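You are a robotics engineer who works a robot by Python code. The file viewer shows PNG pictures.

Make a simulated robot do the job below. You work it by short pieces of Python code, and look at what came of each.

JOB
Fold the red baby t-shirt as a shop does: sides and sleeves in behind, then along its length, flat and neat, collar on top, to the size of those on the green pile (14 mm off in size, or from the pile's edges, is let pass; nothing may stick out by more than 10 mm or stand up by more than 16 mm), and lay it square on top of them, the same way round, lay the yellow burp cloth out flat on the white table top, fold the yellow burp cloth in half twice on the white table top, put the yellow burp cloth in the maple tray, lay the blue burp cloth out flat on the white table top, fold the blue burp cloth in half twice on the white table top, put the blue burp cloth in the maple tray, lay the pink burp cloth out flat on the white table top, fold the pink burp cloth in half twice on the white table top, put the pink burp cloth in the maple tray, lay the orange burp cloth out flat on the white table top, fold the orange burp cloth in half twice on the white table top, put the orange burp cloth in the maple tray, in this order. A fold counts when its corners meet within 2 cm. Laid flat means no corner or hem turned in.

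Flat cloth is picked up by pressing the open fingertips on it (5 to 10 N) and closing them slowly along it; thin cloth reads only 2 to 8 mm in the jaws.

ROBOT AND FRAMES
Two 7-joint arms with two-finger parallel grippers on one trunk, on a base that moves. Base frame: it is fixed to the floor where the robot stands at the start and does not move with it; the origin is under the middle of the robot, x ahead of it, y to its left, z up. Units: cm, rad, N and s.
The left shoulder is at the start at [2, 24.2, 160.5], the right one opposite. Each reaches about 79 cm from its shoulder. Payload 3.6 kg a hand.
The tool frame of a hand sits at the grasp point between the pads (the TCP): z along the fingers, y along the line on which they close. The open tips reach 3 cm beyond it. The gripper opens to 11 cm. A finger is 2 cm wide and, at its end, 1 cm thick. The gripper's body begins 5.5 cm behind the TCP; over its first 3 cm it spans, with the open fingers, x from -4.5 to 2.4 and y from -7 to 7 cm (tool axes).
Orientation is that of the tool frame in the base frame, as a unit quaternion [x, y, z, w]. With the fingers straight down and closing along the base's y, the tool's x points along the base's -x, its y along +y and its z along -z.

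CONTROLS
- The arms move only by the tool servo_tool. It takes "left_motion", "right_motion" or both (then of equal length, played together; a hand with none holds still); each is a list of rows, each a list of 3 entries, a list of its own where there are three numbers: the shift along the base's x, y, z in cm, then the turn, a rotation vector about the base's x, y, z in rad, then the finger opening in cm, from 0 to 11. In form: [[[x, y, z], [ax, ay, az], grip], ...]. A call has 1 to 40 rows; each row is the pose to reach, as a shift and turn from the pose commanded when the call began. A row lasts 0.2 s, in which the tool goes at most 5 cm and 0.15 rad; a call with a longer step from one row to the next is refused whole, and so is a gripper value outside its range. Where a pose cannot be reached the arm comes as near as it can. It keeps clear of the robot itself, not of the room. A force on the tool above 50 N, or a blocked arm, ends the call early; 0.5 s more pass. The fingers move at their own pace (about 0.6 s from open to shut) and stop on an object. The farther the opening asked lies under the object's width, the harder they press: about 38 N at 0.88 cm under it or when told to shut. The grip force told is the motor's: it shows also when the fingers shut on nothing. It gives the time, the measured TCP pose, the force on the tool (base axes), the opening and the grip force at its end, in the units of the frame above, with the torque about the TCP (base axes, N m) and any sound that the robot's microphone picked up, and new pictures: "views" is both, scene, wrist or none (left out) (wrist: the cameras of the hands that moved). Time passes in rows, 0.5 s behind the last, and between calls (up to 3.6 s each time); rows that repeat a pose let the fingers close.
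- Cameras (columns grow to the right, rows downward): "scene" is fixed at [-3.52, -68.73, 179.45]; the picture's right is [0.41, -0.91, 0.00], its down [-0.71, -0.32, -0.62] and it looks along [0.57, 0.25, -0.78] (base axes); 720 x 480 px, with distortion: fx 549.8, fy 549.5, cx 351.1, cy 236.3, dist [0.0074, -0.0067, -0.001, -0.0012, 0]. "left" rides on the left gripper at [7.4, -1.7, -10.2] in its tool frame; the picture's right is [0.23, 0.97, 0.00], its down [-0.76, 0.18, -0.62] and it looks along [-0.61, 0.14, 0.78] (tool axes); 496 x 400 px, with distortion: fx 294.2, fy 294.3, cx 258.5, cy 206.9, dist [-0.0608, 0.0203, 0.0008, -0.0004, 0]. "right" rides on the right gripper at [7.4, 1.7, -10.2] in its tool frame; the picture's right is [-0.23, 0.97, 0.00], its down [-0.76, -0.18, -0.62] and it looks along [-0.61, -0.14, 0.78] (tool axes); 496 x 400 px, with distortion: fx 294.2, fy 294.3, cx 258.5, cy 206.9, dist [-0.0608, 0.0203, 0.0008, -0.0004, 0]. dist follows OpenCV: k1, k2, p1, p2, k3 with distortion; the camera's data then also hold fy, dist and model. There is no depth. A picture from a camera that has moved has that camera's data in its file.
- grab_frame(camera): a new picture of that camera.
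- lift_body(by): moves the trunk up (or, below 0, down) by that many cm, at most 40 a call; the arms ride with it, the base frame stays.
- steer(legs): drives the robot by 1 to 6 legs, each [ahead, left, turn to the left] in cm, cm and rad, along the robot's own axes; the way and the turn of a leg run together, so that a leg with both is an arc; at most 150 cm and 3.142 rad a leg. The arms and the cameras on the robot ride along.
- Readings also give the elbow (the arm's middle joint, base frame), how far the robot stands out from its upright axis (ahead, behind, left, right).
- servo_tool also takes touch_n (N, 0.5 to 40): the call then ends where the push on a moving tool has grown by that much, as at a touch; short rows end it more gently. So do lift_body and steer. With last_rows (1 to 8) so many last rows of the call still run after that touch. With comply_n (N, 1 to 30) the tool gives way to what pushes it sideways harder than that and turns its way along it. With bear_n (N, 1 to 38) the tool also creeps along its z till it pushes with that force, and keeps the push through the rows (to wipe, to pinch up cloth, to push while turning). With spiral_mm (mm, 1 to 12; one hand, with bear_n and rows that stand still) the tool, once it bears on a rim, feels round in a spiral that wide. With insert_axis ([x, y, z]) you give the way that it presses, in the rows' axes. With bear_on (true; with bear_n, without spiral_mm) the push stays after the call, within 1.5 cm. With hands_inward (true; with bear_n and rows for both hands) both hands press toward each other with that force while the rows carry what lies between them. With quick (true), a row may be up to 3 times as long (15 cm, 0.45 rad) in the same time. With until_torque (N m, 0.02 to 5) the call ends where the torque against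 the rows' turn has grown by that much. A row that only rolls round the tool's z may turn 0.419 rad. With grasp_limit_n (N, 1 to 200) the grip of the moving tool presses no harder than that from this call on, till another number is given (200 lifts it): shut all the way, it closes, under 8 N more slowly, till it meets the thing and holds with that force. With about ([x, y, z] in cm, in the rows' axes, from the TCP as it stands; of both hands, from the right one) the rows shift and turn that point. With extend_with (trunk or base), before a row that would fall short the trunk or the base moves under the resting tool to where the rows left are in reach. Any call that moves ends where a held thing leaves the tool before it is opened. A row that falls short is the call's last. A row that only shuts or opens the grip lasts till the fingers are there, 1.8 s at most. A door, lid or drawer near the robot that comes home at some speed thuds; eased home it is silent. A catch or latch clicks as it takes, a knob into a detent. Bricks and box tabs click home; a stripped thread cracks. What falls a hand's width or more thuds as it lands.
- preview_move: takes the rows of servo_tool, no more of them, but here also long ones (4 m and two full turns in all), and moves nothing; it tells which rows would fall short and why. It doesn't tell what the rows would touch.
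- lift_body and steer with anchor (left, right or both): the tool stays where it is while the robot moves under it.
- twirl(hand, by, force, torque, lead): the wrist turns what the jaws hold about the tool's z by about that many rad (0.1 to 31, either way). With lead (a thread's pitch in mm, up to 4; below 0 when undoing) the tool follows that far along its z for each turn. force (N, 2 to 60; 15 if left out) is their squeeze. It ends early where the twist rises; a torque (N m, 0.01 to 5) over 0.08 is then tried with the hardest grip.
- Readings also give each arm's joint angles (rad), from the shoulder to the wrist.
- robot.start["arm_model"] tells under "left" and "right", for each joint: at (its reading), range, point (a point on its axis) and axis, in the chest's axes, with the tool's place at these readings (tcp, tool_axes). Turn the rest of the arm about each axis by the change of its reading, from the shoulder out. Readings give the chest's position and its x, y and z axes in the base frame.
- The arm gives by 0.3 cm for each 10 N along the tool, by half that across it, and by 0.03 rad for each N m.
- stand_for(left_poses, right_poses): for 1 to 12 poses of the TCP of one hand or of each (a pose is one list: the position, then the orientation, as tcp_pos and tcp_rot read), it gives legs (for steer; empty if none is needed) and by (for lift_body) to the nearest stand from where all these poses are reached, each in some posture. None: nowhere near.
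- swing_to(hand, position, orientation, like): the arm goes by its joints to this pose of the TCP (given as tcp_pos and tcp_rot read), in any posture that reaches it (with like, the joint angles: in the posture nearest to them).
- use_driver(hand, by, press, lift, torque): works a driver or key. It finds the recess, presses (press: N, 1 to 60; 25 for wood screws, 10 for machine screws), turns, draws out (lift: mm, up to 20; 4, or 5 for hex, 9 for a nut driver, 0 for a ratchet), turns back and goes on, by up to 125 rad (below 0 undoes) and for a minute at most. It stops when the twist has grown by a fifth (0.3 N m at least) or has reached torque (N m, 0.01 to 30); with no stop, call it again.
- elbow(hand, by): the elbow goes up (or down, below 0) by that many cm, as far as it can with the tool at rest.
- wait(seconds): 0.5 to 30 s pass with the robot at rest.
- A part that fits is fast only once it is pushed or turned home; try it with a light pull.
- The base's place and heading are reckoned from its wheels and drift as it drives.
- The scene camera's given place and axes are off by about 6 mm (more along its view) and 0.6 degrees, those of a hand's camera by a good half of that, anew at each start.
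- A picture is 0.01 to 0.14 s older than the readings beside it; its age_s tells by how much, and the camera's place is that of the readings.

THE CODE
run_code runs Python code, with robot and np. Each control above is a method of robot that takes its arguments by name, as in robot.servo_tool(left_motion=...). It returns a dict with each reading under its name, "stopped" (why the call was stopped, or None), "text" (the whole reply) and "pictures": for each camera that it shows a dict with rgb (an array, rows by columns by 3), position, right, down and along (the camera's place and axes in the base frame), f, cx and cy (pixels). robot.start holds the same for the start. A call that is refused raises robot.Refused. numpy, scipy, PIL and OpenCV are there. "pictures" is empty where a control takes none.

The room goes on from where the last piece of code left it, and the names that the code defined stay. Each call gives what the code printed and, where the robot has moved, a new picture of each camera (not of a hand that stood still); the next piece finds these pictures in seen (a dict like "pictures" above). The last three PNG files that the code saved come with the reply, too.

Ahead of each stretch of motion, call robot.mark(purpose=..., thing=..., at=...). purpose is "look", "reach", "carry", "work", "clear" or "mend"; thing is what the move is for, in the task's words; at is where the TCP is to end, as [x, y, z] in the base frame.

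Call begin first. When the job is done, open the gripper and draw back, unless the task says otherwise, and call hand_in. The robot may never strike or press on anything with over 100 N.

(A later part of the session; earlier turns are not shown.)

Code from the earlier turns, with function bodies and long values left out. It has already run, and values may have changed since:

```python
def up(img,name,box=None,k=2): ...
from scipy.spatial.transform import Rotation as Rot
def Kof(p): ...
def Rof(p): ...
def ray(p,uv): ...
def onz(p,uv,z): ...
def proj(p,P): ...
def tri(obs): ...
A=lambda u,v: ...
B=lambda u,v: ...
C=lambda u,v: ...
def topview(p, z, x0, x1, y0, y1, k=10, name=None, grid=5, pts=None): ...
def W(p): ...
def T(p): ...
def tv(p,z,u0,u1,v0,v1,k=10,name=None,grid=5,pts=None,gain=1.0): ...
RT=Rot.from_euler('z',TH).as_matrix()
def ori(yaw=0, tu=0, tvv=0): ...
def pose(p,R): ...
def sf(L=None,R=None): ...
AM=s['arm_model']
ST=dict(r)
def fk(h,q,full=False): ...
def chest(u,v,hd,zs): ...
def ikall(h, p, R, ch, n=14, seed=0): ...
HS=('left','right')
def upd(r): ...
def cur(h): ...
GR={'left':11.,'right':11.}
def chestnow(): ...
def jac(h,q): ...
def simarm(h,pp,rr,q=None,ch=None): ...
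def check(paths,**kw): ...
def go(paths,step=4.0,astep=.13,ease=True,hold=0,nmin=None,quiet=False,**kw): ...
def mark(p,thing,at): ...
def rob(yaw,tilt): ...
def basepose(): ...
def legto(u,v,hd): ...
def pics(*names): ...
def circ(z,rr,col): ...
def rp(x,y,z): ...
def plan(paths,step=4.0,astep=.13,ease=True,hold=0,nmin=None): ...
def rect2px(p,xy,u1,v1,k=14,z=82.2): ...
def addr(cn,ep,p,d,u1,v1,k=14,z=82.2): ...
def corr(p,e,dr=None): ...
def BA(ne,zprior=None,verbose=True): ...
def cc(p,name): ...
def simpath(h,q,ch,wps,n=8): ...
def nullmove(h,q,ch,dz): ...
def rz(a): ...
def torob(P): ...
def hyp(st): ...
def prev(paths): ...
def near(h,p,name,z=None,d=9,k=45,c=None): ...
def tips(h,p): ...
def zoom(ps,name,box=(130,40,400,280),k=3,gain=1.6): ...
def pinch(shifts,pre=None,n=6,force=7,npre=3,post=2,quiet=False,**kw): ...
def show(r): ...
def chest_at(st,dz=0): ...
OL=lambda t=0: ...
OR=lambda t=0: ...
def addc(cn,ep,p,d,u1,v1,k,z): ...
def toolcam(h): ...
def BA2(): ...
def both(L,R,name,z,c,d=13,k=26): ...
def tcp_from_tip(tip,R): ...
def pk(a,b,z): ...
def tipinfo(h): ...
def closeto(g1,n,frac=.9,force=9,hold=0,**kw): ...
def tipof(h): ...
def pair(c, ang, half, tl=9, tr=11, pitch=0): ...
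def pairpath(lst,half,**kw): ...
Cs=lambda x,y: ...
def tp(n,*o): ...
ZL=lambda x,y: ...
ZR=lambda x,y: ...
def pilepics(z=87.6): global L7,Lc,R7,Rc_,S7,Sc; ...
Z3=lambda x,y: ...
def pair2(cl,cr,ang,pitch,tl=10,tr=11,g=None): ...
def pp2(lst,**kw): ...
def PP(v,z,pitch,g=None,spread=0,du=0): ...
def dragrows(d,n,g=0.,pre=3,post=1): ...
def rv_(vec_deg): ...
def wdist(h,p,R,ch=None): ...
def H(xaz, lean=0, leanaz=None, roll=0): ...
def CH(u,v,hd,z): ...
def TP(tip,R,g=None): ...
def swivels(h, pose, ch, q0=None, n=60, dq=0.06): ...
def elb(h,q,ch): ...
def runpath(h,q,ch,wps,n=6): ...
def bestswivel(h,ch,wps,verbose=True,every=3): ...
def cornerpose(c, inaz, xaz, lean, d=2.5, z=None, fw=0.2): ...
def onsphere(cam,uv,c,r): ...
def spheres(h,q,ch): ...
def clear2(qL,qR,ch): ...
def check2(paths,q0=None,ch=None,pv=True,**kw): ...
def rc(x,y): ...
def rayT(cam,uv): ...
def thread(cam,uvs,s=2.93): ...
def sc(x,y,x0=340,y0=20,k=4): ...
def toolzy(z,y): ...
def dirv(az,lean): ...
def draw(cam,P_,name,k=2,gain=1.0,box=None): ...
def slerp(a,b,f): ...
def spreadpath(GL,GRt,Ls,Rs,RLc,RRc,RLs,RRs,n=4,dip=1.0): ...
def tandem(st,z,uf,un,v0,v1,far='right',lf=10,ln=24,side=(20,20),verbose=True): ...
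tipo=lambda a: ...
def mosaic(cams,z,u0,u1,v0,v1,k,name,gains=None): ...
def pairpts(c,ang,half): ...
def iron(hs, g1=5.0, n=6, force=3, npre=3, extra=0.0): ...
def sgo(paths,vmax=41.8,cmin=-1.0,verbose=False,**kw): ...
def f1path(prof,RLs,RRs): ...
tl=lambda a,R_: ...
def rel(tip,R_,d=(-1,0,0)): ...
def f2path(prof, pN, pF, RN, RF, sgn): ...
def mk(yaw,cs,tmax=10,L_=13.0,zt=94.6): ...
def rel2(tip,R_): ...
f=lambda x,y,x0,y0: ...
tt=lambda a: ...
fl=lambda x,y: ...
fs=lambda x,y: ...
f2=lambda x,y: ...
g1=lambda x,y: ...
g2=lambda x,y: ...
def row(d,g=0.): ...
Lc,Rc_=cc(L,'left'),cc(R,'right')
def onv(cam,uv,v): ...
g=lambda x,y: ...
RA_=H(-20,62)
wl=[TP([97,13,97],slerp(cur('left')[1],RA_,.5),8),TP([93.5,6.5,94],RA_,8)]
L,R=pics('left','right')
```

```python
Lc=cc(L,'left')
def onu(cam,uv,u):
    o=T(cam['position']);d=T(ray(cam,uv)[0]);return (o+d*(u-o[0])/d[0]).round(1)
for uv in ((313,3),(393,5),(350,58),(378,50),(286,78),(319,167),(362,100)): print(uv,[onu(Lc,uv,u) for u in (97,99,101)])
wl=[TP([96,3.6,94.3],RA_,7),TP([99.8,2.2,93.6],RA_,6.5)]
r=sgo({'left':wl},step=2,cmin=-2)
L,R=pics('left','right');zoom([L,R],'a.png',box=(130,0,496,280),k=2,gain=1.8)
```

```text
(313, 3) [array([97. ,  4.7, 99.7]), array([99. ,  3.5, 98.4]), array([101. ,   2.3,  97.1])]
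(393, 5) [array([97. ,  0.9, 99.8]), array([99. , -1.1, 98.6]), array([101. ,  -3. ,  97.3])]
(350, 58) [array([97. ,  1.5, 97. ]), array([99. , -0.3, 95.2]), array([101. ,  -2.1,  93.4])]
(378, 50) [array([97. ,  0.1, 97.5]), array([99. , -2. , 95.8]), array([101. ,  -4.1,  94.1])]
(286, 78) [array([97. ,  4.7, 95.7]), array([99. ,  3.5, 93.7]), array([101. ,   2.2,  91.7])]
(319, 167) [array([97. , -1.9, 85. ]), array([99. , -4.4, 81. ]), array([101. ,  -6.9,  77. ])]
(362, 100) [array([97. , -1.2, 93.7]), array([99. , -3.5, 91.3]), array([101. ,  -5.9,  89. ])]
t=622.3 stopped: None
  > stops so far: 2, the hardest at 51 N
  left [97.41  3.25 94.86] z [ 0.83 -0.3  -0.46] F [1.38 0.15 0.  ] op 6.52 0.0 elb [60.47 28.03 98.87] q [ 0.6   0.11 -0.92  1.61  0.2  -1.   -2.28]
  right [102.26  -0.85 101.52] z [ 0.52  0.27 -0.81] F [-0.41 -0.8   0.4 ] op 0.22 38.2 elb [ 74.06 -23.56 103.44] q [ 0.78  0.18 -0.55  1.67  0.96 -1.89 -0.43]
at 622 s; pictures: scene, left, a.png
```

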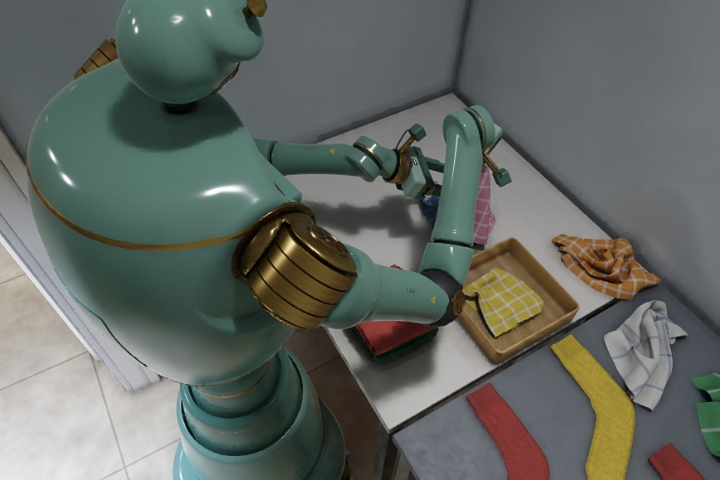

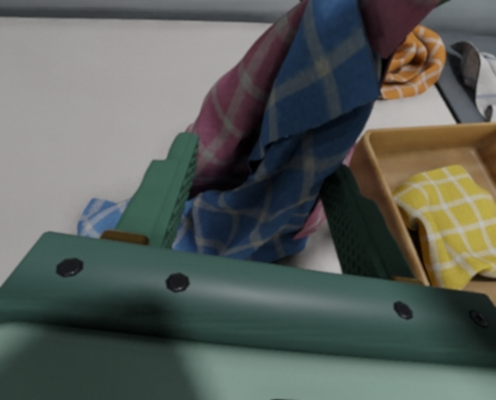

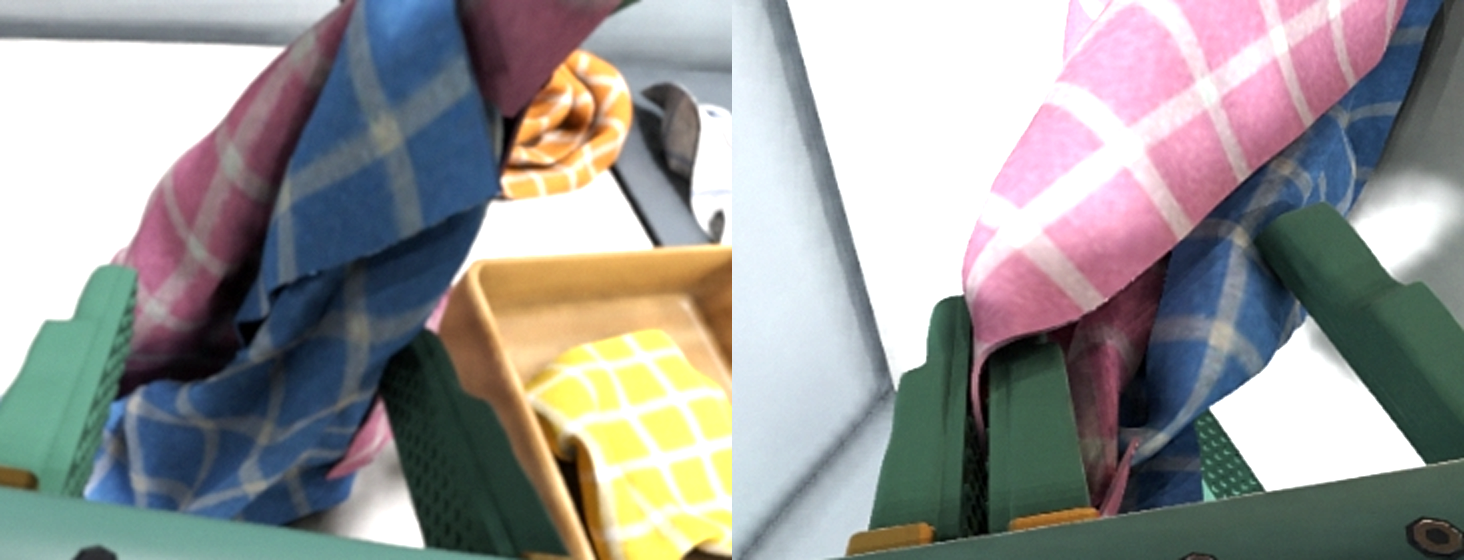

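```python
rows=[[list(map(float,W(np.array([.3,-.5,0])*min(1,(i+1)/4)))),[0,0,0],float(g)] for i,g in enumerate([5,3.6,2.4,1.5,1.0,.55,0,0,0])]
r=upd(robot.servo_tool(left_motion=rows,views='none'));GR['left']=0.;show(r)
L,R=pics('left','right');zoom([L,R],'a.png',box=(130,0,496,280),k=2,gain=1.8)
```

```text
t=624.8 stopped: None
  > stops so far: 2, the hardest at 51 N
  left [97.55  2.62 95.1 ] z [ 0.84 -0.3  -0.46] F [-0.65  0.88  0.1 ] op 0.31 37.9 elb [60.87 27.62 99.16] q [ 0.6   0.1  -0.93  1.6   0.2  -1.   -2.27]
  right [102.25  -0.84 101.52] z [ 0.52  0.27 -0.81] F [ 0.31 -0.76  0.4 ] op 0.22 37.7 elb [ 74.06 -23.56 103.44] q [ 0.78  0.18 -0.55  1.67  0.96 -1.89 -0.43]
at 625 s; pictures: scene, left, a.png
```

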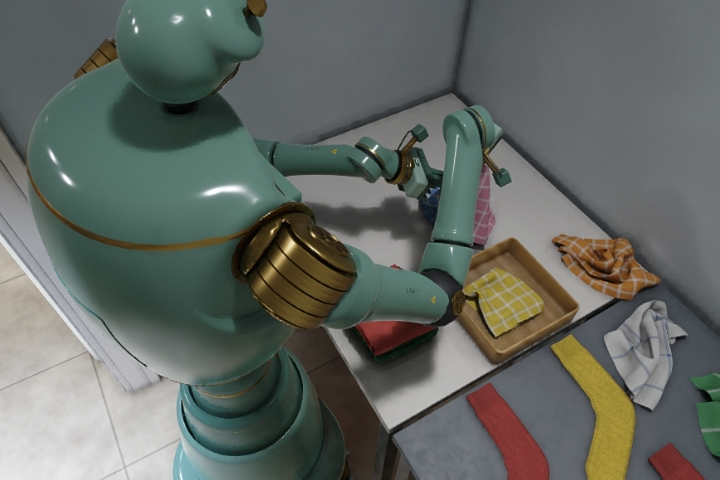

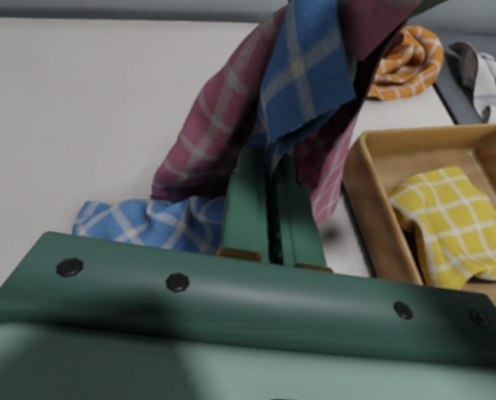

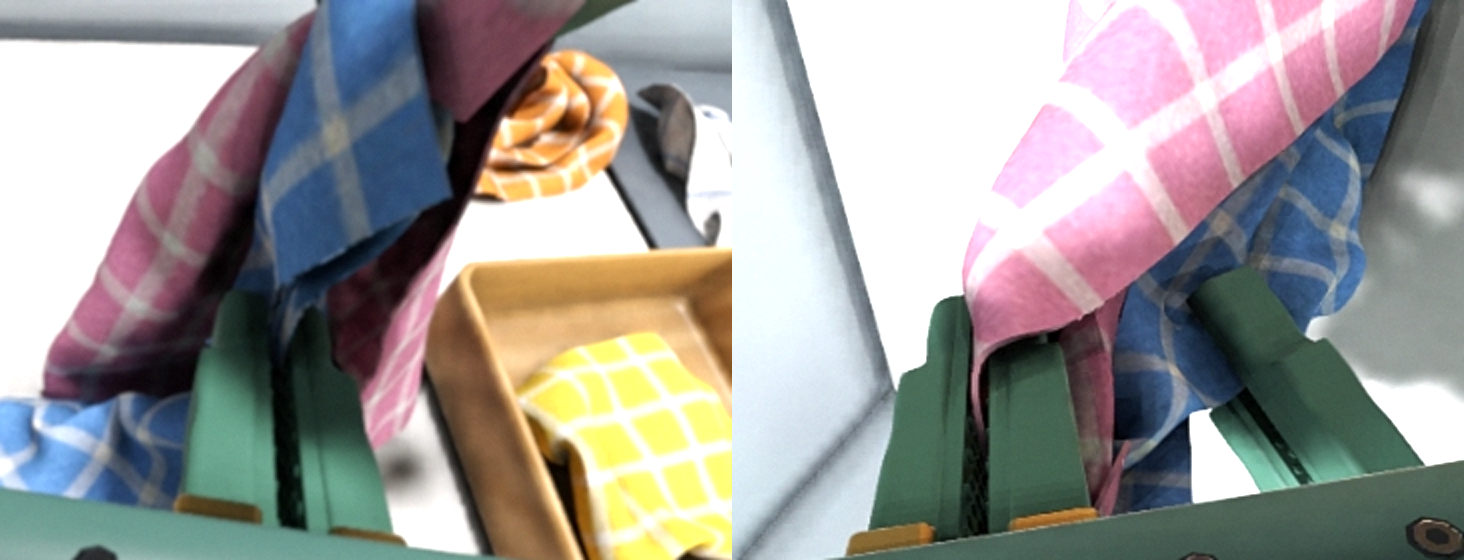

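```python
pl,Rl,_=cur('left');pr,Rr,_=cur('right');tl_=tipof('left')
for ang in (60,80,-70):
    R2=Rl*Rot.from_euler('z',ang,degrees=True);M=RT.T@R2.as_matrix();print(ang,'x',M[:,0].round(2),'y',M[:,1].round(2))
    check2({'left':[TP(tl_+[-.5,1.5,-1],R2,0)]},step=2)
```

```text
60 x [-0.07 -0.89  0.44] y [-0.54 -0.33 -0.77]
11 rows: every row is in reach
  left q_end [ 0.88  0.28 -1.33  1.61  0.2  -1.   -2.85] elb [ 65.4  34.  104.5] | arm max v 40.0, elbow min z 99.4, q2min 0.10 q4min 1.59 q6 -1.00..-1.00 err 0.0
  clearance 0.1 (24, 19) row 6
80 x [-0.26 -0.95  0.15] y [-0.49 -0.01 -0.87]
13 rows: every row is in reach
  left q_end [ 1.02  0.3  -1.5   1.61  0.21 -1.01 -3.  ] elb [ 67.6  34.9 107.4] | arm max v 40.9, elbow min z 99.4, q2min 0.10 q4min 1.59 q6 -1.01..-1.00 err 0.0
  clearance -0.1 (24, 19) row 6
-70 x [0.47 0.83 0.31] y [ 0.29 -0.47  0.83]
12 rows: every row is in reach
  left q_end [ 0.31 -0.18 -0.49  1.61  0.21 -0.94 -1.69] elb [54.5 19.2 96.5] | arm max v 33.6, elbow min z 96.5, q2min -0.18 q4min 1.59 q6 -1.00..-0.94 err 0.0
  clearance 0.6 (20, 19) row 6
at 625 s; pictures: scene
```

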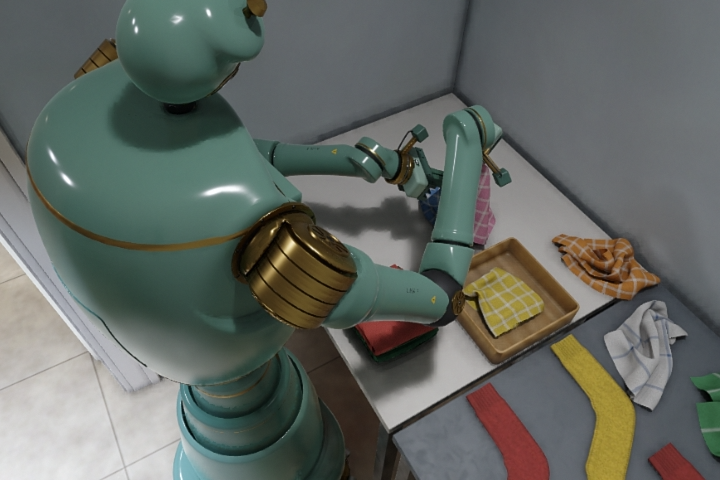

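```python
import inspect
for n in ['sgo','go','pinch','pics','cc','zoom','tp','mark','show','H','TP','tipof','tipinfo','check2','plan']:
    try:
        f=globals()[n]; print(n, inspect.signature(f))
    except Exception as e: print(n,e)
P=pics()
print(type(P), P.keys() if hasattr(P,'keys') else None)
```

```text
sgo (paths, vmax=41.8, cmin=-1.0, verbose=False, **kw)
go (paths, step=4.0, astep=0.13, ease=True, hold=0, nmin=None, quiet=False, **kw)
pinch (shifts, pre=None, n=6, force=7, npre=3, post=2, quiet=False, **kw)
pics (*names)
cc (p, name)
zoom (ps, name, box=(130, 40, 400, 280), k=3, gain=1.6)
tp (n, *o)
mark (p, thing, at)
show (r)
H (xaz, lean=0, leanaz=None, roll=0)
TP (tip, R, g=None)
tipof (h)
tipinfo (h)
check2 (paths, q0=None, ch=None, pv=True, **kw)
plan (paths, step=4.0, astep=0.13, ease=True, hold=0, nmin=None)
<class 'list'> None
at 625 s; pictures: none, as the robot has not moved
```

```python
P=pics('scene','left','right')
from PIL import Image
for n,p in zip(['s','l','r'],P):
    im=Image.fromarray(p['rgb'])
    im=im.resize((im.width*2,im.height*2),Image.LANCZOS)
    im.save(f'/tmp/now_{n}.png')
print(tipinfo('left'),tipinfo('right'))
```

```text
left pad low edges [[100.44, 1.42, 94.6], [99.57, 1.74, 92.83], [100.54, 1.71, 94.6], [99.67, 2.03, 92.83]]
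right pad low edges [[104.02, -1.01, 98.9], [103.45, 0.89, 99.16], [104.2, -0.97, 99.03], [103.63, 0.93, 99.29]]
None None
at 625 s; pictures: now_s.png, now_l.png, now_r.png
```

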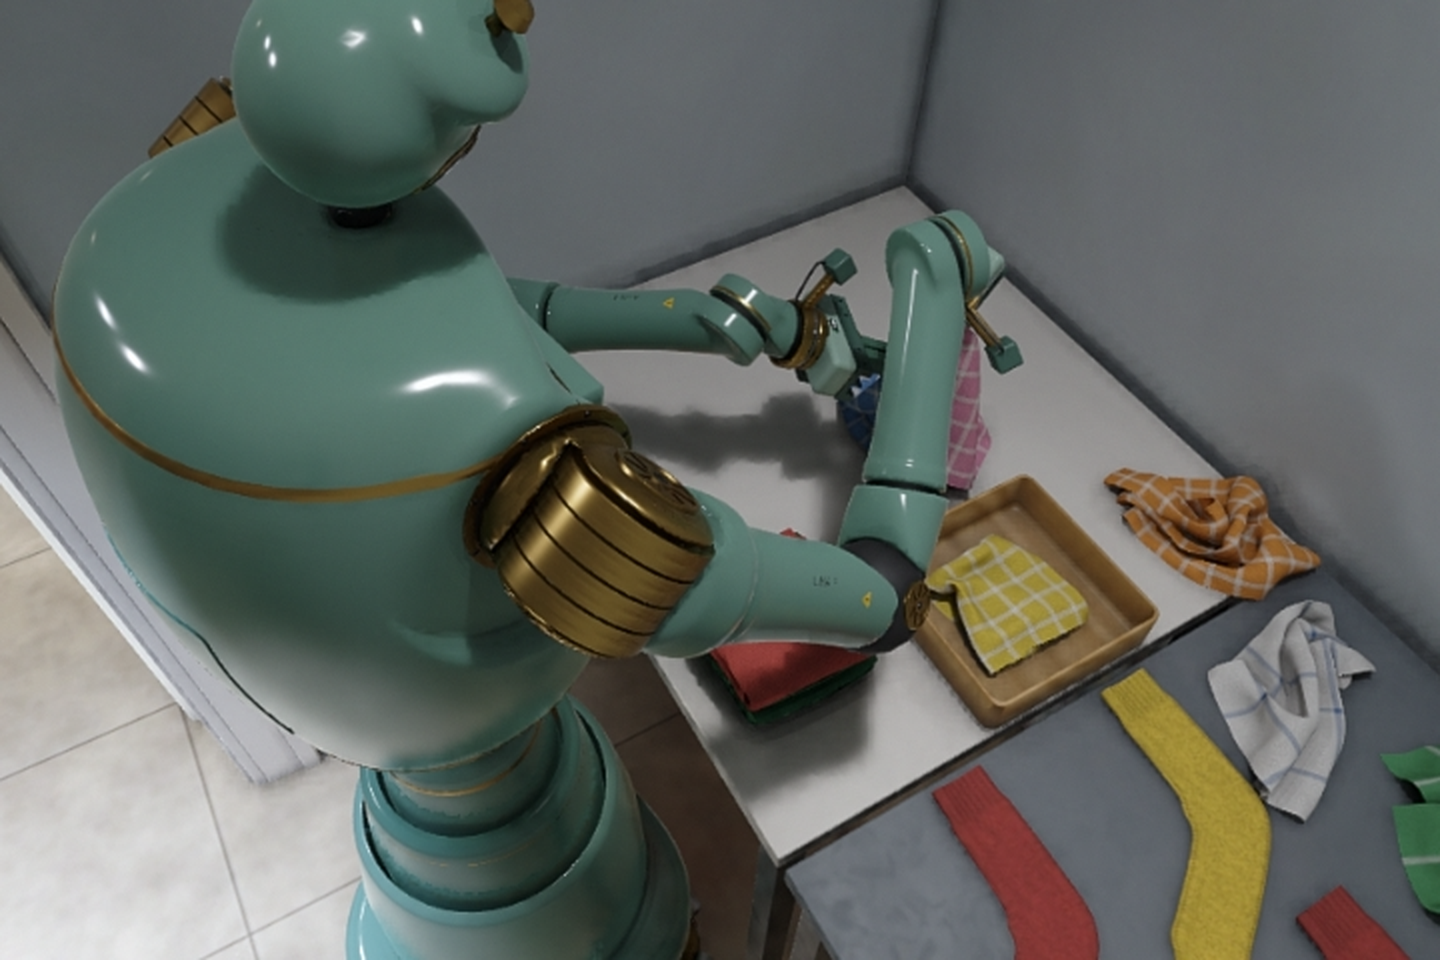

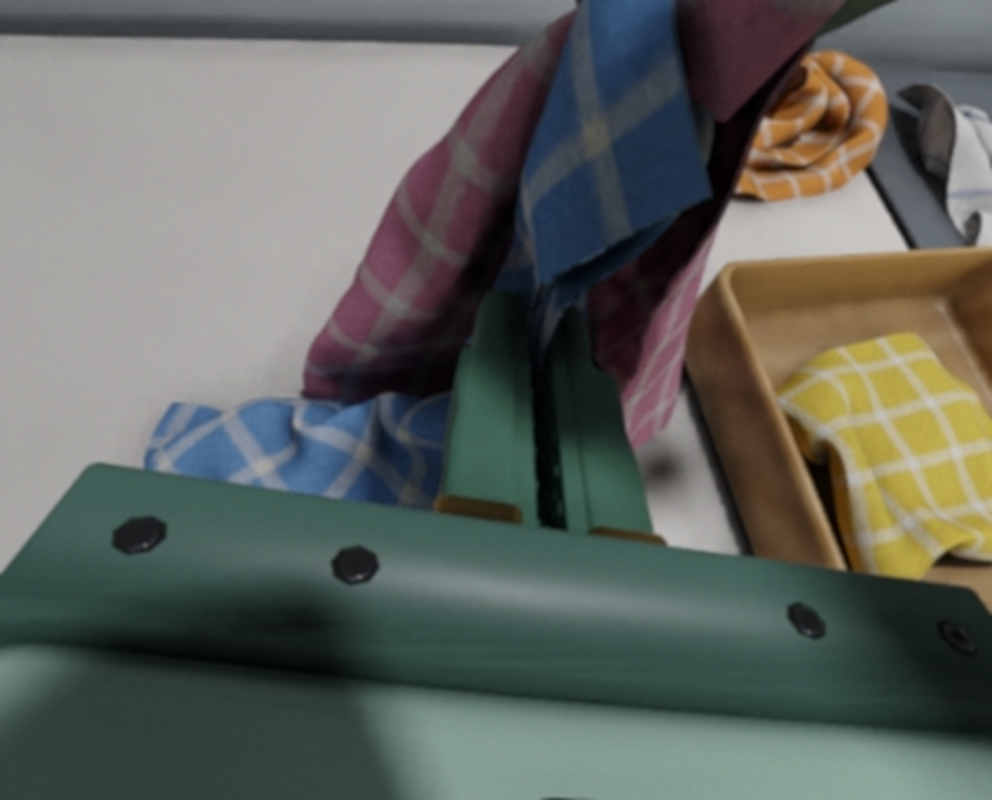

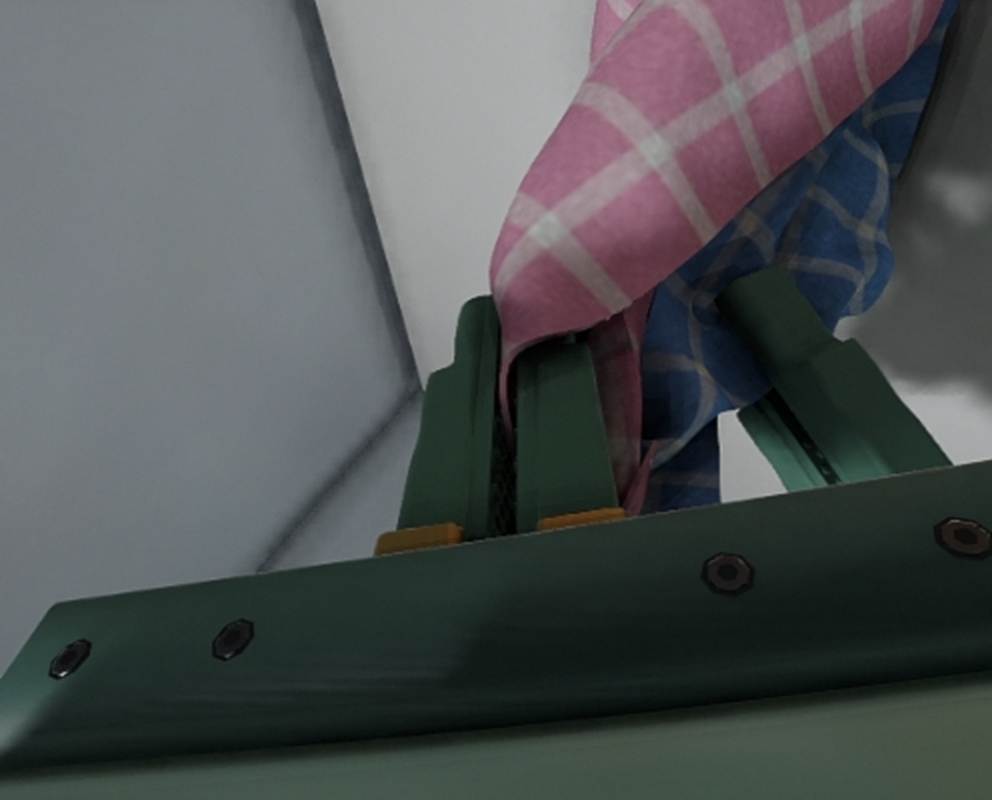

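```python
import dis
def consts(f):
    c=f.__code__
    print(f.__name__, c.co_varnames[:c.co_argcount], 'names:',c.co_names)
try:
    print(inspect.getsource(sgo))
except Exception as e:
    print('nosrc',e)
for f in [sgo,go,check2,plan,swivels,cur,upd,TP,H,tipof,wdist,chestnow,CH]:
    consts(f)
print(cur('left'),cur('right'))
print(ST.keys() if hasattr(ST,'keys') else ST)
print(GR)
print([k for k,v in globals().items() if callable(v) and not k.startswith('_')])
```

```text
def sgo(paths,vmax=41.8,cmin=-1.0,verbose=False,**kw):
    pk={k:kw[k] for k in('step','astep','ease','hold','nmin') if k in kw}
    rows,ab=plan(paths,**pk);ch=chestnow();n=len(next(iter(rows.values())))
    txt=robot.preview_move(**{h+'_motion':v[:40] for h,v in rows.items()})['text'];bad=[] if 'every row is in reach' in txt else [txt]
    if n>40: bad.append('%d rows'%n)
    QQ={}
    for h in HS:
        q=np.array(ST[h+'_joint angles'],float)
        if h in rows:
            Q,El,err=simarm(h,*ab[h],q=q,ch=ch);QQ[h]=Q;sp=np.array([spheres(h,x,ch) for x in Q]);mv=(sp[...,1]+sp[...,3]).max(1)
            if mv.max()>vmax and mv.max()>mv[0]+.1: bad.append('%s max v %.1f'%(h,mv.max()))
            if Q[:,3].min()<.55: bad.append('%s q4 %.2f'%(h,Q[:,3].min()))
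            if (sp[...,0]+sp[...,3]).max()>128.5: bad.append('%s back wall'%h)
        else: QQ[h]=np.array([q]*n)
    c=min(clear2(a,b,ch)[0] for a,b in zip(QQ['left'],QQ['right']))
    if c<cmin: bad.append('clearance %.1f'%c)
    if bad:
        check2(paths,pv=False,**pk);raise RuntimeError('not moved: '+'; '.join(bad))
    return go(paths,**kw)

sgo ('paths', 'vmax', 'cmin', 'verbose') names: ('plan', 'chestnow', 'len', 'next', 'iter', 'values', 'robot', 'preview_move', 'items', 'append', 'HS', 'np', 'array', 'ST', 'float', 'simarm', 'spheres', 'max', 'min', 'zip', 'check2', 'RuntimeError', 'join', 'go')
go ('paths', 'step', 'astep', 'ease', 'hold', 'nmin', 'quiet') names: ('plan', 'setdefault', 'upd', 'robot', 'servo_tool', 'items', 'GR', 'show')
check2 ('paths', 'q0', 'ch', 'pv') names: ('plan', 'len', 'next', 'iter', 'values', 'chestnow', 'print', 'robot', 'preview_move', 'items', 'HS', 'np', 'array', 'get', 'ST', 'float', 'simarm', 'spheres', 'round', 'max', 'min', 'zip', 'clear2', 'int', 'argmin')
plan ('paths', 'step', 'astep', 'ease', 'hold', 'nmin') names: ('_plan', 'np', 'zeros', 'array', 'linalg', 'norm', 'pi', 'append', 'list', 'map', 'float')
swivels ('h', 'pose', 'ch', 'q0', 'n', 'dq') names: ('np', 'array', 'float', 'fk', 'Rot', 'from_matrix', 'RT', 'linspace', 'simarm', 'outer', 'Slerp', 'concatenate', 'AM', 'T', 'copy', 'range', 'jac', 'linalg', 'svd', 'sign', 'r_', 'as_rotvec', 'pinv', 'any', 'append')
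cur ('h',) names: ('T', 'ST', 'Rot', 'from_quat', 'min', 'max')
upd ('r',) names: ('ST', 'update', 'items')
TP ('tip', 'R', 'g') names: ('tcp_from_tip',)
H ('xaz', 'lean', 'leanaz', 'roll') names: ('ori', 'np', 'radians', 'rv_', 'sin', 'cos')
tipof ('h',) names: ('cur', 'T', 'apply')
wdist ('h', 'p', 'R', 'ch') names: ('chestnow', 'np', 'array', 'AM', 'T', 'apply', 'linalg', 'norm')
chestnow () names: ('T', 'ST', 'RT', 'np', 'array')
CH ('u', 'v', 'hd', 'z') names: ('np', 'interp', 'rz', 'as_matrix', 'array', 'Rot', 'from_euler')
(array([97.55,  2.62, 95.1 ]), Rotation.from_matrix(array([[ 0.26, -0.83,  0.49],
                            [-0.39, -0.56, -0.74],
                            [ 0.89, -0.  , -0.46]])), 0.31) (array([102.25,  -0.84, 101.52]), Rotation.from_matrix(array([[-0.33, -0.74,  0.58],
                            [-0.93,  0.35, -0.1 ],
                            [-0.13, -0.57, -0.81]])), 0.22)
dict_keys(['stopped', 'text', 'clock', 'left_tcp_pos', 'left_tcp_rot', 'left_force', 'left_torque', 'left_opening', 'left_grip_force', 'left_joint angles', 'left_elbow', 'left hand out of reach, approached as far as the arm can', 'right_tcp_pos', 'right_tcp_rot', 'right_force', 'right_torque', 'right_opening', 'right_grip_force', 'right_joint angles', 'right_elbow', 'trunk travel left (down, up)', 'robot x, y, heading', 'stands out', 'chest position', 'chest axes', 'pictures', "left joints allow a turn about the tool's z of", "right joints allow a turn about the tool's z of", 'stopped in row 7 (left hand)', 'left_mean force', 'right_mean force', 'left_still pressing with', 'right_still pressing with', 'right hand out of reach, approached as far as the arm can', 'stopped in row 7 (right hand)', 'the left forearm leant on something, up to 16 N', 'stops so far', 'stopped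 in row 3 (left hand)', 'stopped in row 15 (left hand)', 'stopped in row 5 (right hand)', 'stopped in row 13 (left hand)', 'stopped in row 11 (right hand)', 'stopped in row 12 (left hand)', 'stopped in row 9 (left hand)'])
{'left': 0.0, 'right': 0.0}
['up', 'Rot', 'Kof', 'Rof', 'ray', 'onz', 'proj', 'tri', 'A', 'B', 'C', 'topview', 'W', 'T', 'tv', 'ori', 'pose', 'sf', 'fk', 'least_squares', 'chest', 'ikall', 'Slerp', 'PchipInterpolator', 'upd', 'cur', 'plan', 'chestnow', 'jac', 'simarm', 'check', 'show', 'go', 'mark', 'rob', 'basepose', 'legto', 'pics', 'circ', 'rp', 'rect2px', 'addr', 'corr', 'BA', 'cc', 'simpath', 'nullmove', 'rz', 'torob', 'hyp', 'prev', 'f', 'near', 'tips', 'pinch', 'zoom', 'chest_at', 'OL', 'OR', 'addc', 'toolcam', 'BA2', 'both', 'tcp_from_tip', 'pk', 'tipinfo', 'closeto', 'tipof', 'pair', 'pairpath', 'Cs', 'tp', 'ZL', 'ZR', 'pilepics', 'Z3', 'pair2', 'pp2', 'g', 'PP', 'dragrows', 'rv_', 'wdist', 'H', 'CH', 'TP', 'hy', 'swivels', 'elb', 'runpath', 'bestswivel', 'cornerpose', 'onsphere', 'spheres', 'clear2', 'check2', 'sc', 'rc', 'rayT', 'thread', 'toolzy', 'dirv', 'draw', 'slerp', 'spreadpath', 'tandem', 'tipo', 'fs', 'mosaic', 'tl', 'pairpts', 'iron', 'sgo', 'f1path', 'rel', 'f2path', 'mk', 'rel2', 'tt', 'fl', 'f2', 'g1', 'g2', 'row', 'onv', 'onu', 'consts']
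at 625 s; pictures: none, as the robot has not moved
```

```python
LK=np.array([99.5,2,99.3])
def intool(h,P,pose=None):
    p,R=(cur(h)[:2] if pose is None else pose[:2]);M=RT.T@R.as_matrix();return M.T@(np.array(P)-p)
for h in HS:
    print(h,ST[h+'_joint angles'],'link in tool',intool(h,LK).round(1),'axes(table)\n',(RT.T@cur(h)[1].as_matrix()).round(2), 'F',T(ST[h+'_force']))
print(np.array(AM['left']['range']).round(2).tolist(),np.array(AM['right']['range']).round(2).tolist())
Rl=cur('left')[1];Rr=cur('right')[1]
Z=lambda a:Rot.from_euler('z',a,degrees=True)
for a in(-60,-30,30,60):
    print('right roll',a,intool('right',LK,(cur('right')[0],Rr*Z(a))).round(1))
    check2({'right':[(cur('right')[0],Rr*Z(a),0)]},pv=False)
pl,pr=cc(P[1],'left'),cc(P[2],'right')
print(proj(pl,W(LK)),proj(pr,W(LK)))
```

```text
left [0.602, 0.098, -0.925, 1.599, 0.195, -1.004, -2.274] link in tool [ 4.7 -0.1 -0.1] axes(table)
 [[ 0.43 -0.34  0.84]
 [-0.16 -0.94 -0.3 ]
 [ 0.89 -0.   -0.46]] F [-0.65  0.88  0.1 ]
right [0.78, 0.183, -0.546, 1.674, 0.958, -1.89, -0.435] link in tool [-3.2  3.   1.1] axes(table)
 [[ 0.29 -0.8   0.52]
 [-0.95 -0.16  0.27]
 [-0.13 -0.57 -0.81]] F [ 0.31 -0.76  0.4 ]
[[-1.15, 2.97], [-0.4, 2.57], [-2.57, 2.57], [0.03, 2.51], [-2.86, 2.86], [-2.86, 2.86], [-3.0, 3.0]] [[-1.15, 2.97], [-0.4, 2.57], [-2.57, 2.57], [0.03, 2.51], [-2.86, 2.86], [-2.86, 2.86], [-3.0, 3.0]]
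right roll -60 [-4.2 -1.3  1.1]
  right q_end [ 0.91  0.35 -0.78  1.68  1.07 -1.76 -1.35] elb [ 76.6 -28.  106.6] | arm max v 4.9, elbow min z 103.4, q2min 0.19 q4min 1.68 q6 -1.88..-1.76 err 0.0
  clearance 1.3 (24, 13) row 10
right roll -30 [-4.3  1.   1.1]
  right q_end [ 0.84  0.28 -0.67  1.68  1.02 -1.82 -0.88] elb [ 75.5 -26.2 104.9] | arm max v 4.4, elbow min z 103.4, q2min 0.19 q4min 1.68 q6 -1.88..-1.82 err 0.0
  clearance 2.7 (20, 19) row 1
right roll 30 [-1.3  4.2  1.1]
  right q_end [ 0.72  0.08 -0.42  1.68  0.87 -1.94 -0.01] elb [ 72.7 -21.1 102. ] | arm max v 3.4, elbow min z 102.0, q2min 0.08 q4min 1.68 q6 -1.94..-1.89 err 0.0
  clearance 0.8 (24, 19) row 6
right roll 60 [1.  4.3 1.1]
  right q_end [ 0.67 -0.05 -0.29  1.68  0.77 -1.98  0.39] elb [ 71.  -17.7 101.2] | arm max v 4.8, elbow min z 101.2, q2min -0.05 q4min 1.68 q6 -1.98..-1.89 err 0.0
  clearance 0.4 (24, 19) row 7
[294.26  89.78] [330.56 221.48]
at 625 s; pictures: none, as the robot has not moved
```

```python
pl0,pr0=cur('left')[0],cur('right')[0]
for al,ar,dl in[(-70,45,[-.3,.8,0]),(-80,55,[-.3,.8,0]),(-90,60,[0,.5,.3]),(-100,70,[0,.5,.3]),(-80,55,[0,0,.8])]:
    Pth={'left':[(pl0+np.array(dl)*.5,Rl*Z(al/2),0),(pl0+dl,Rl*Z(al),0)],'right':[(pr0,Rr*Z(ar/2),0),(pr0,Rr*Z(ar),0)]}
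    print(al,ar,dl,'link in L',intool('left',LK,Pth['left'][-1]).round(1),'R',intool('right',LK,Pth['right'][-1]).round(1))
    check2(Pth)
```

```text
-70 45 [-0.3, 0.8, 0] link in L [1.2 4.8 0.4] R [-0.1  4.4  1.1]
12 rows: every row is in reach
  left q_end [ 0.32 -0.21 -0.49  1.62  0.2  -0.97 -1.68] elb [54.9 18.4 96.8] | arm max v 33.6, elbow min z 96.7, q2min -0.21 q4min 1.59 q6 -1.00..-0.97 err 0.0
  right q_end [ 0.7   0.01 -0.35  1.68  0.82 -1.96  0.19] elb [ 71.8 -19.4 101.5] | arm max v 4.2, elbow min z 101.5, q2min 0.01 q4min 1.68 q6 -1.96..-1.89 err 0.0
  clearance 0.1 (20, 20) row 9
-80 55 [-0.3, 0.8, 0] link in L [0.3 4.9 0.4] R [0.6 4.4 1.1]
13 rows: every row is in reach
  left q_end [ 0.3  -0.26 -0.43  1.62  0.2  -0.96 -1.6 ] elb [54.3 16.8 96.9] | arm max v 33.6, elbow min z 96.8, q2min -0.26 q4min 1.59 q6 -1.00..-0.96 err 0.0
  right q_end [ 0.68 -0.03 -0.31  1.68  0.79 -1.97  0.32] elb [ 71.3 -18.3 101.3] | arm max v 4.6, elbow min z 101.3, q2min -0.03 q4min 1.68 q6 -1.97..-1.89 err 0.0
  clearance -0.0 (20, 20) row 8
-90 60 [0, 0.5, 0.3] link in L [-0.4  4.5  0.2] R [1.  4.3 1.1]
15 rows: every row is in reach
  left q_end [ 0.28 -0.33 -0.37  1.61  0.19 -0.96 -1.52] elb [54.2 14.8 97.5] | arm max v 33.6, elbow min z 96.9, q2min -0.33 q4min 1.59 q6 -1.00..-0.96 err 0.0
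  right q_end [ 0.67 -0.05 -0.28  1.68  0.77 -1.98  0.39] elb [ 71.  -17.7 101.2] | arm max v 4.8, elbow min z 101.2, q2min -0.05 q4min 1.68 q6 -1.98..-1.89 err 0.0
  clearance -0.6 (19, 20) row 14
-100 70 [0, 0.5, 0.3] link in L [-1.2  4.3  0.2] R [1.7 4.  1.1]
16 rows: every row is in reach
  left q_end [ 0.26 -0.39 -0.31  1.61  0.19 -0.96 -1.44] elb [53.7 13.1 98. ] | arm max v 33.6, elbow min z 96.9, q2min -0.39 q4min 1.59 q6 -1.00..-0.96 err 0.0
  right q_end [ 0.66 -0.1  -0.24  1.68  0.73 -1.98  0.51] elb [ 70.5 -16.5 101.1] | arm max v 4.9, elbow min z 101.1, q2min -0.10 q4min 1.68 q6 -1.98..-1.89 err 0.0
  clearance -0.5 (19, 20) row 12
-80 55 [0, 0, 0.8] link in L [0.8 3.9 0.2] R [0.6 4.4 1.1]
13 rows: every row is in reach
  left q_end [ 0.31 -0.29 -0.43  1.61  0.18 -0.98 -1.59] elb [54.8 16.  97.3] | arm max v 33.6, elbow min z 97.0, q2min -0.29 q4min 1.59 q6 -1.00..-0.98 err 0.0
  right q_end [ 0.68 -0.03 -0.31  1.68  0.79 -1.97  0.32] elb [ 71.3 -18.3 101.3] | arm max v 4.6, elbow min z 101.3, q2min -0.03 q4min 1.68 q6 -1.97..-1.89 err 0.0
  clearance -1.0 (19, 20) row 12
at 625 s; pictures: scene
```

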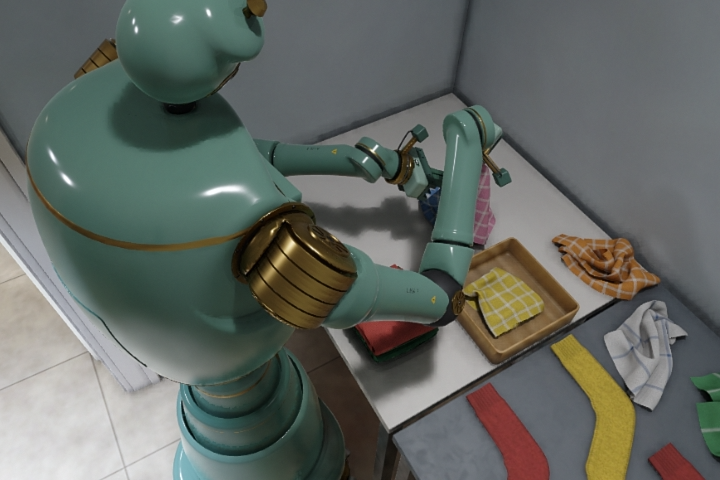

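```python
def pulltest(Pth,**kw):
    r=sgo(Pth,**kw);return r
yl=rv_([0,0,-12])
Pth={'left':[(pl0+np.array([0,.4,.5]),rv_([0,0,-7])*Rl*Z(-40),0),(pl0+[0,.6,.5],yl*Rl*Z(-80),0)],'right':[(pr0,Rr*Z(27),0),(pr0,Rr*Z(55),0)]}
check2(Pth)
mark('mend','blue burp cloth snagged on the pink burp cloth',Pth['left'][-1][0])
r=sgo(Pth,touch_n=30,hold=2)
P=pics('left','right');zoom(P,'/tmp/z.png',box=(100,0,440,300),k=2,gain=1.4)
```

```text
13 rows: every row is in reach
  left q_end [ 0.41 -0.11 -0.49  1.6   0.55 -1.   -1.72] elb [56.9 21.7 97.1] | arm max v 33.8, elbow min z 97.1, q2min -0.11 q4min 1.60 q6 -1.00..-0.96 err 0.0
  right q_end [ 0.68 -0.03 -0.31  1.68  0.79 -1.97  0.32] elb [ 71.3 -18.3 101.3] | arm max v 4.6, elbow min z 101.3, q2min -0.03 q4min 1.68 q6 -1.97..-1.89 err 0.0
  clearance -0.0 (19, 20) row 12
t=628.0 stopped: None
  > stops so far: 2, the hardest at 51 N
  left [97.61  3.04 95.7 ] z [ 0.76 -0.47 -0.46] F [ 1.43 -4.29  6.1 ] op 0.34 38.3 elb [57.04 21.86 96.93] q [ 0.4  -0.11 -0.49  1.61  0.56 -1.   -1.73]
  right [102.44  -0.89 101.  ] z [ 0.52  0.26 -0.81] F [-1.85  4.35 -6.4 ] op 0.22 37.6 elb [ 71.54 -18.76 100.95] q [ 0.68 -0.02 -0.32  1.67  0.78 -1.96  0.32]
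at 628 s; pictures: scene, right, left, z.png
```

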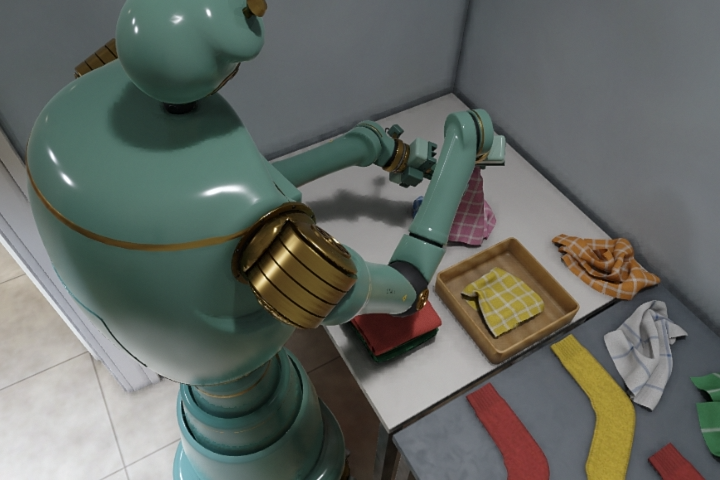

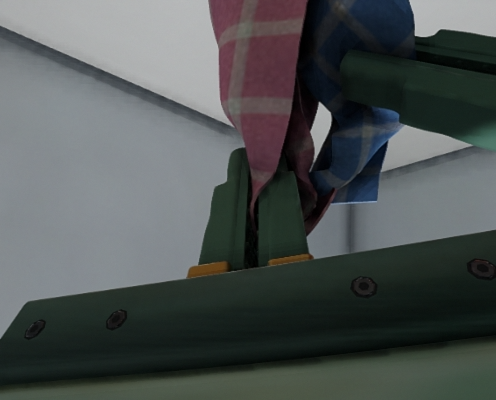

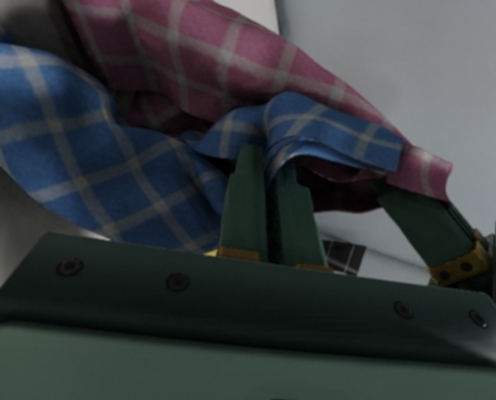

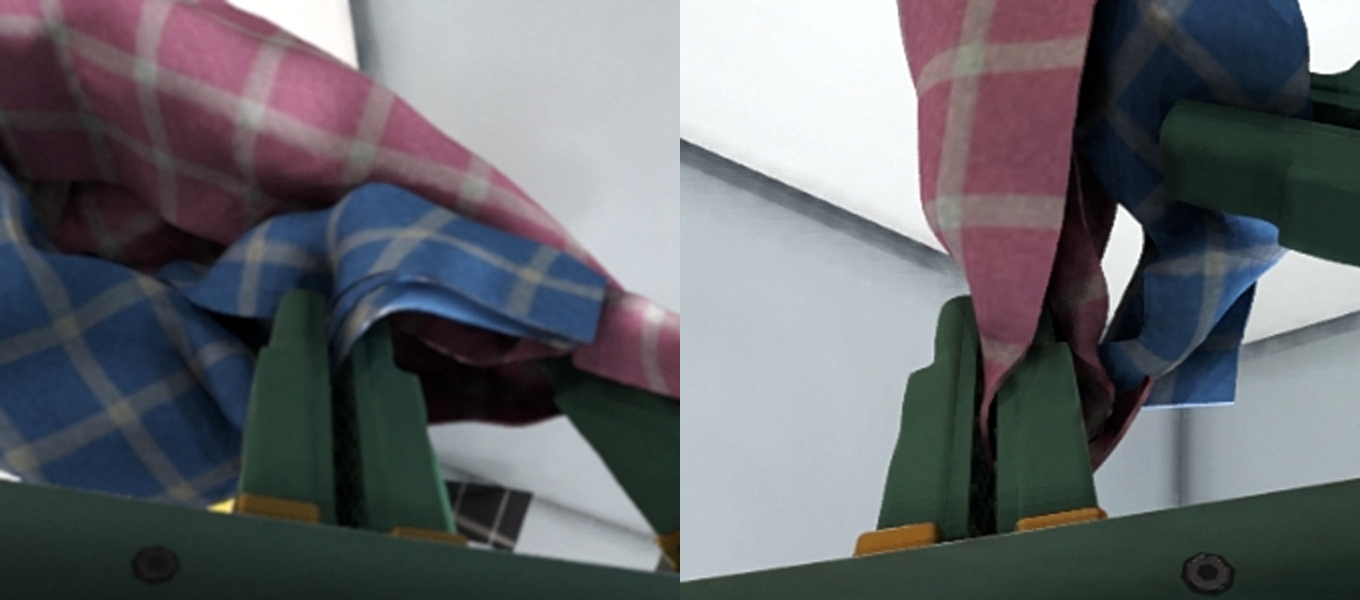

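```python
dpull=np.array([-.25,.55,-.8]);dpull/=np.linalg.norm(dpull)
def pull(d,n,hand='left',tn=25):
    rows=[[list(map(float,W(dpull*d*(i+1)/n))),[0,0,0],0.] for i in range(n)]
    r=upd(robot.servo_tool(**{hand+'_motion':rows},touch_n=tn,views='none'));show(r)
    print('|F|',np.linalg.norm(r['left_force']).round(1),np.linalg.norm(r['right_force']).round(1),'sep',np.linalg.norm(cur('left')[0]-cur('right')[0]).round(2))
    return r
mark('mend','blue burp cloth snagged on the pink burp cloth',cur('left')[0]+dpull*2)
r=pull(2.0,10,tn=27)
P=pics('left','right');zoom(P,'/tmp/z.png',box=(100,0,440,300),k=2,gain=1.4)
```

```text
t=630.5 stopped: None
  > stops so far: 2, the hardest at 51 N
  left [97.14  3.91 94.69] z [ 0.76 -0.48 -0.45] F [ 4.69 -9.21 14.  ] op 0.5 38.0 elb [56.11 22.94 96.82] q [ 0.39 -0.07 -0.5   1.6   0.58 -0.95 -1.76]
  right [102.38  -0.74 100.69] z [ 0.52  0.26 -0.81] F [ -4.27   9.15 -14.2 ] op 0.28 38.5 elb [ 71.57 -18.68 101.14] q [ 0.68 -0.02 -0.32  1.66  0.78 -1.96  0.32]
|F| 17.4 17.4 sep 9.22
at 631 s; pictures: scene, left, z.png
```

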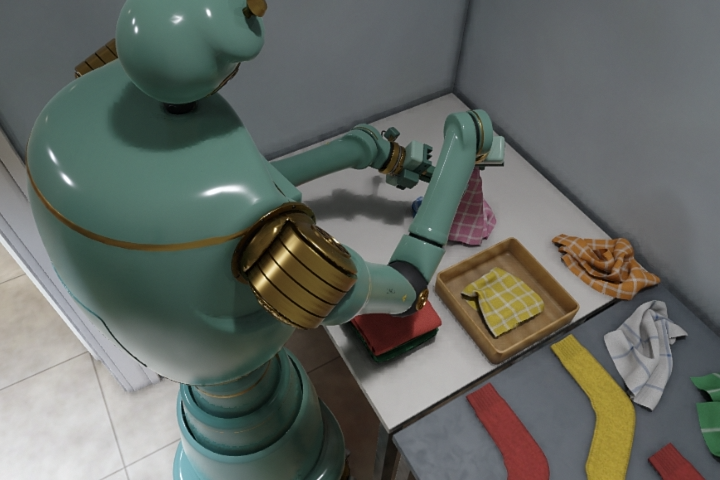

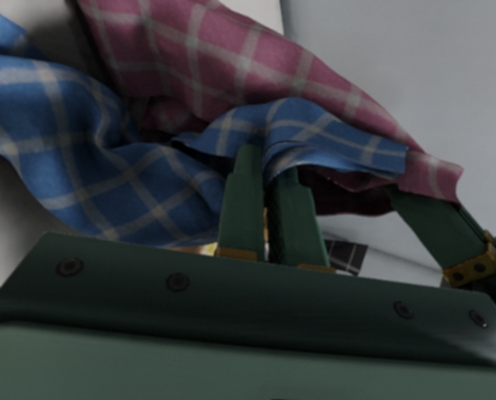

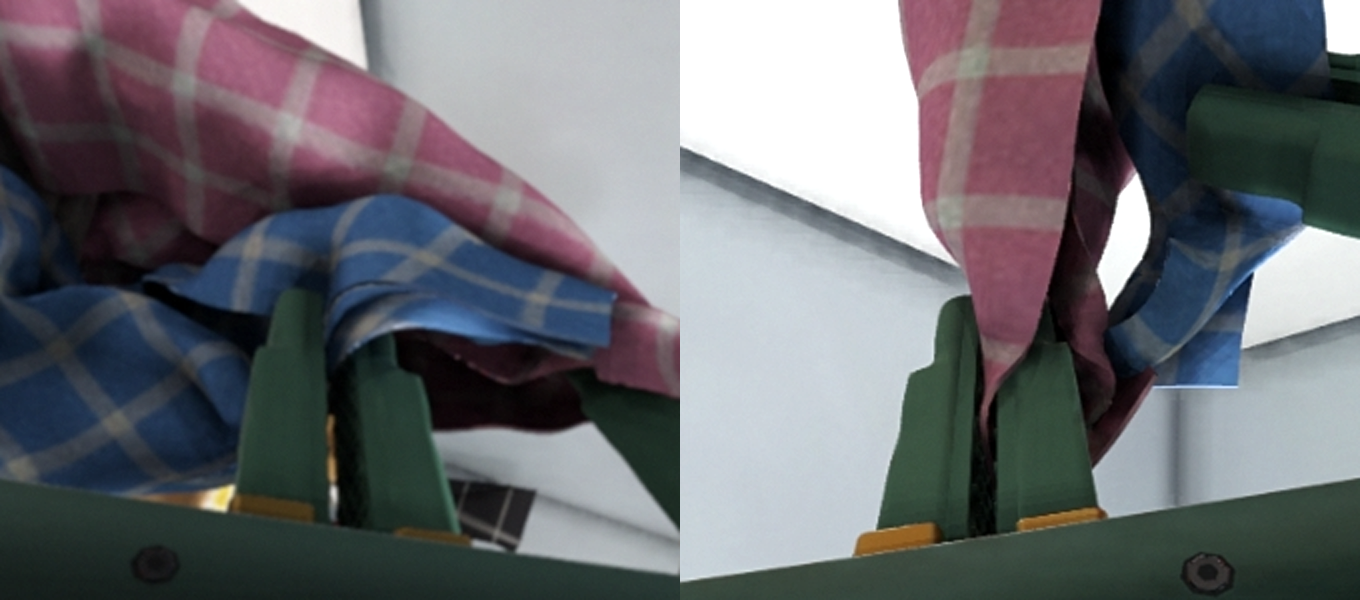

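```python
mark('mend','blue burp cloth snagged on the pink burp cloth',cur('left')[0]+dpull*2)
r=pull(2.0,10,tn=20)
P=pics('left','right');zoom(P,'/tmp/z.png',box=(100,0,440,300),k=2,gain=1.4)
```

```text
t=633.0 stopped: None
  > stops so far: 2, the hardest at 51 N
  left [97.01  4.72 93.54] z [ 0.76 -0.49 -0.43] F [  8.27 -15.4   26.2 ] op 0.57 38.3 elb [55.84 23.8  96.37] q [ 0.37 -0.04 -0.5   1.59  0.61 -0.89 -1.81]
  right [102.12  -0.52 100.37] z [ 0.52  0.26 -0.82] F [ -7.63  14.88 -25.5 ] op 0.29 37.8 elb [ 71.04 -18.48 101.17] q [ 0.68 -0.02 -0.33  1.66  0.77 -1.95  0.32]
|F| 31.5 30.5 sep 10.01
at 633 s; pictures: scene, right, left, z.png
```

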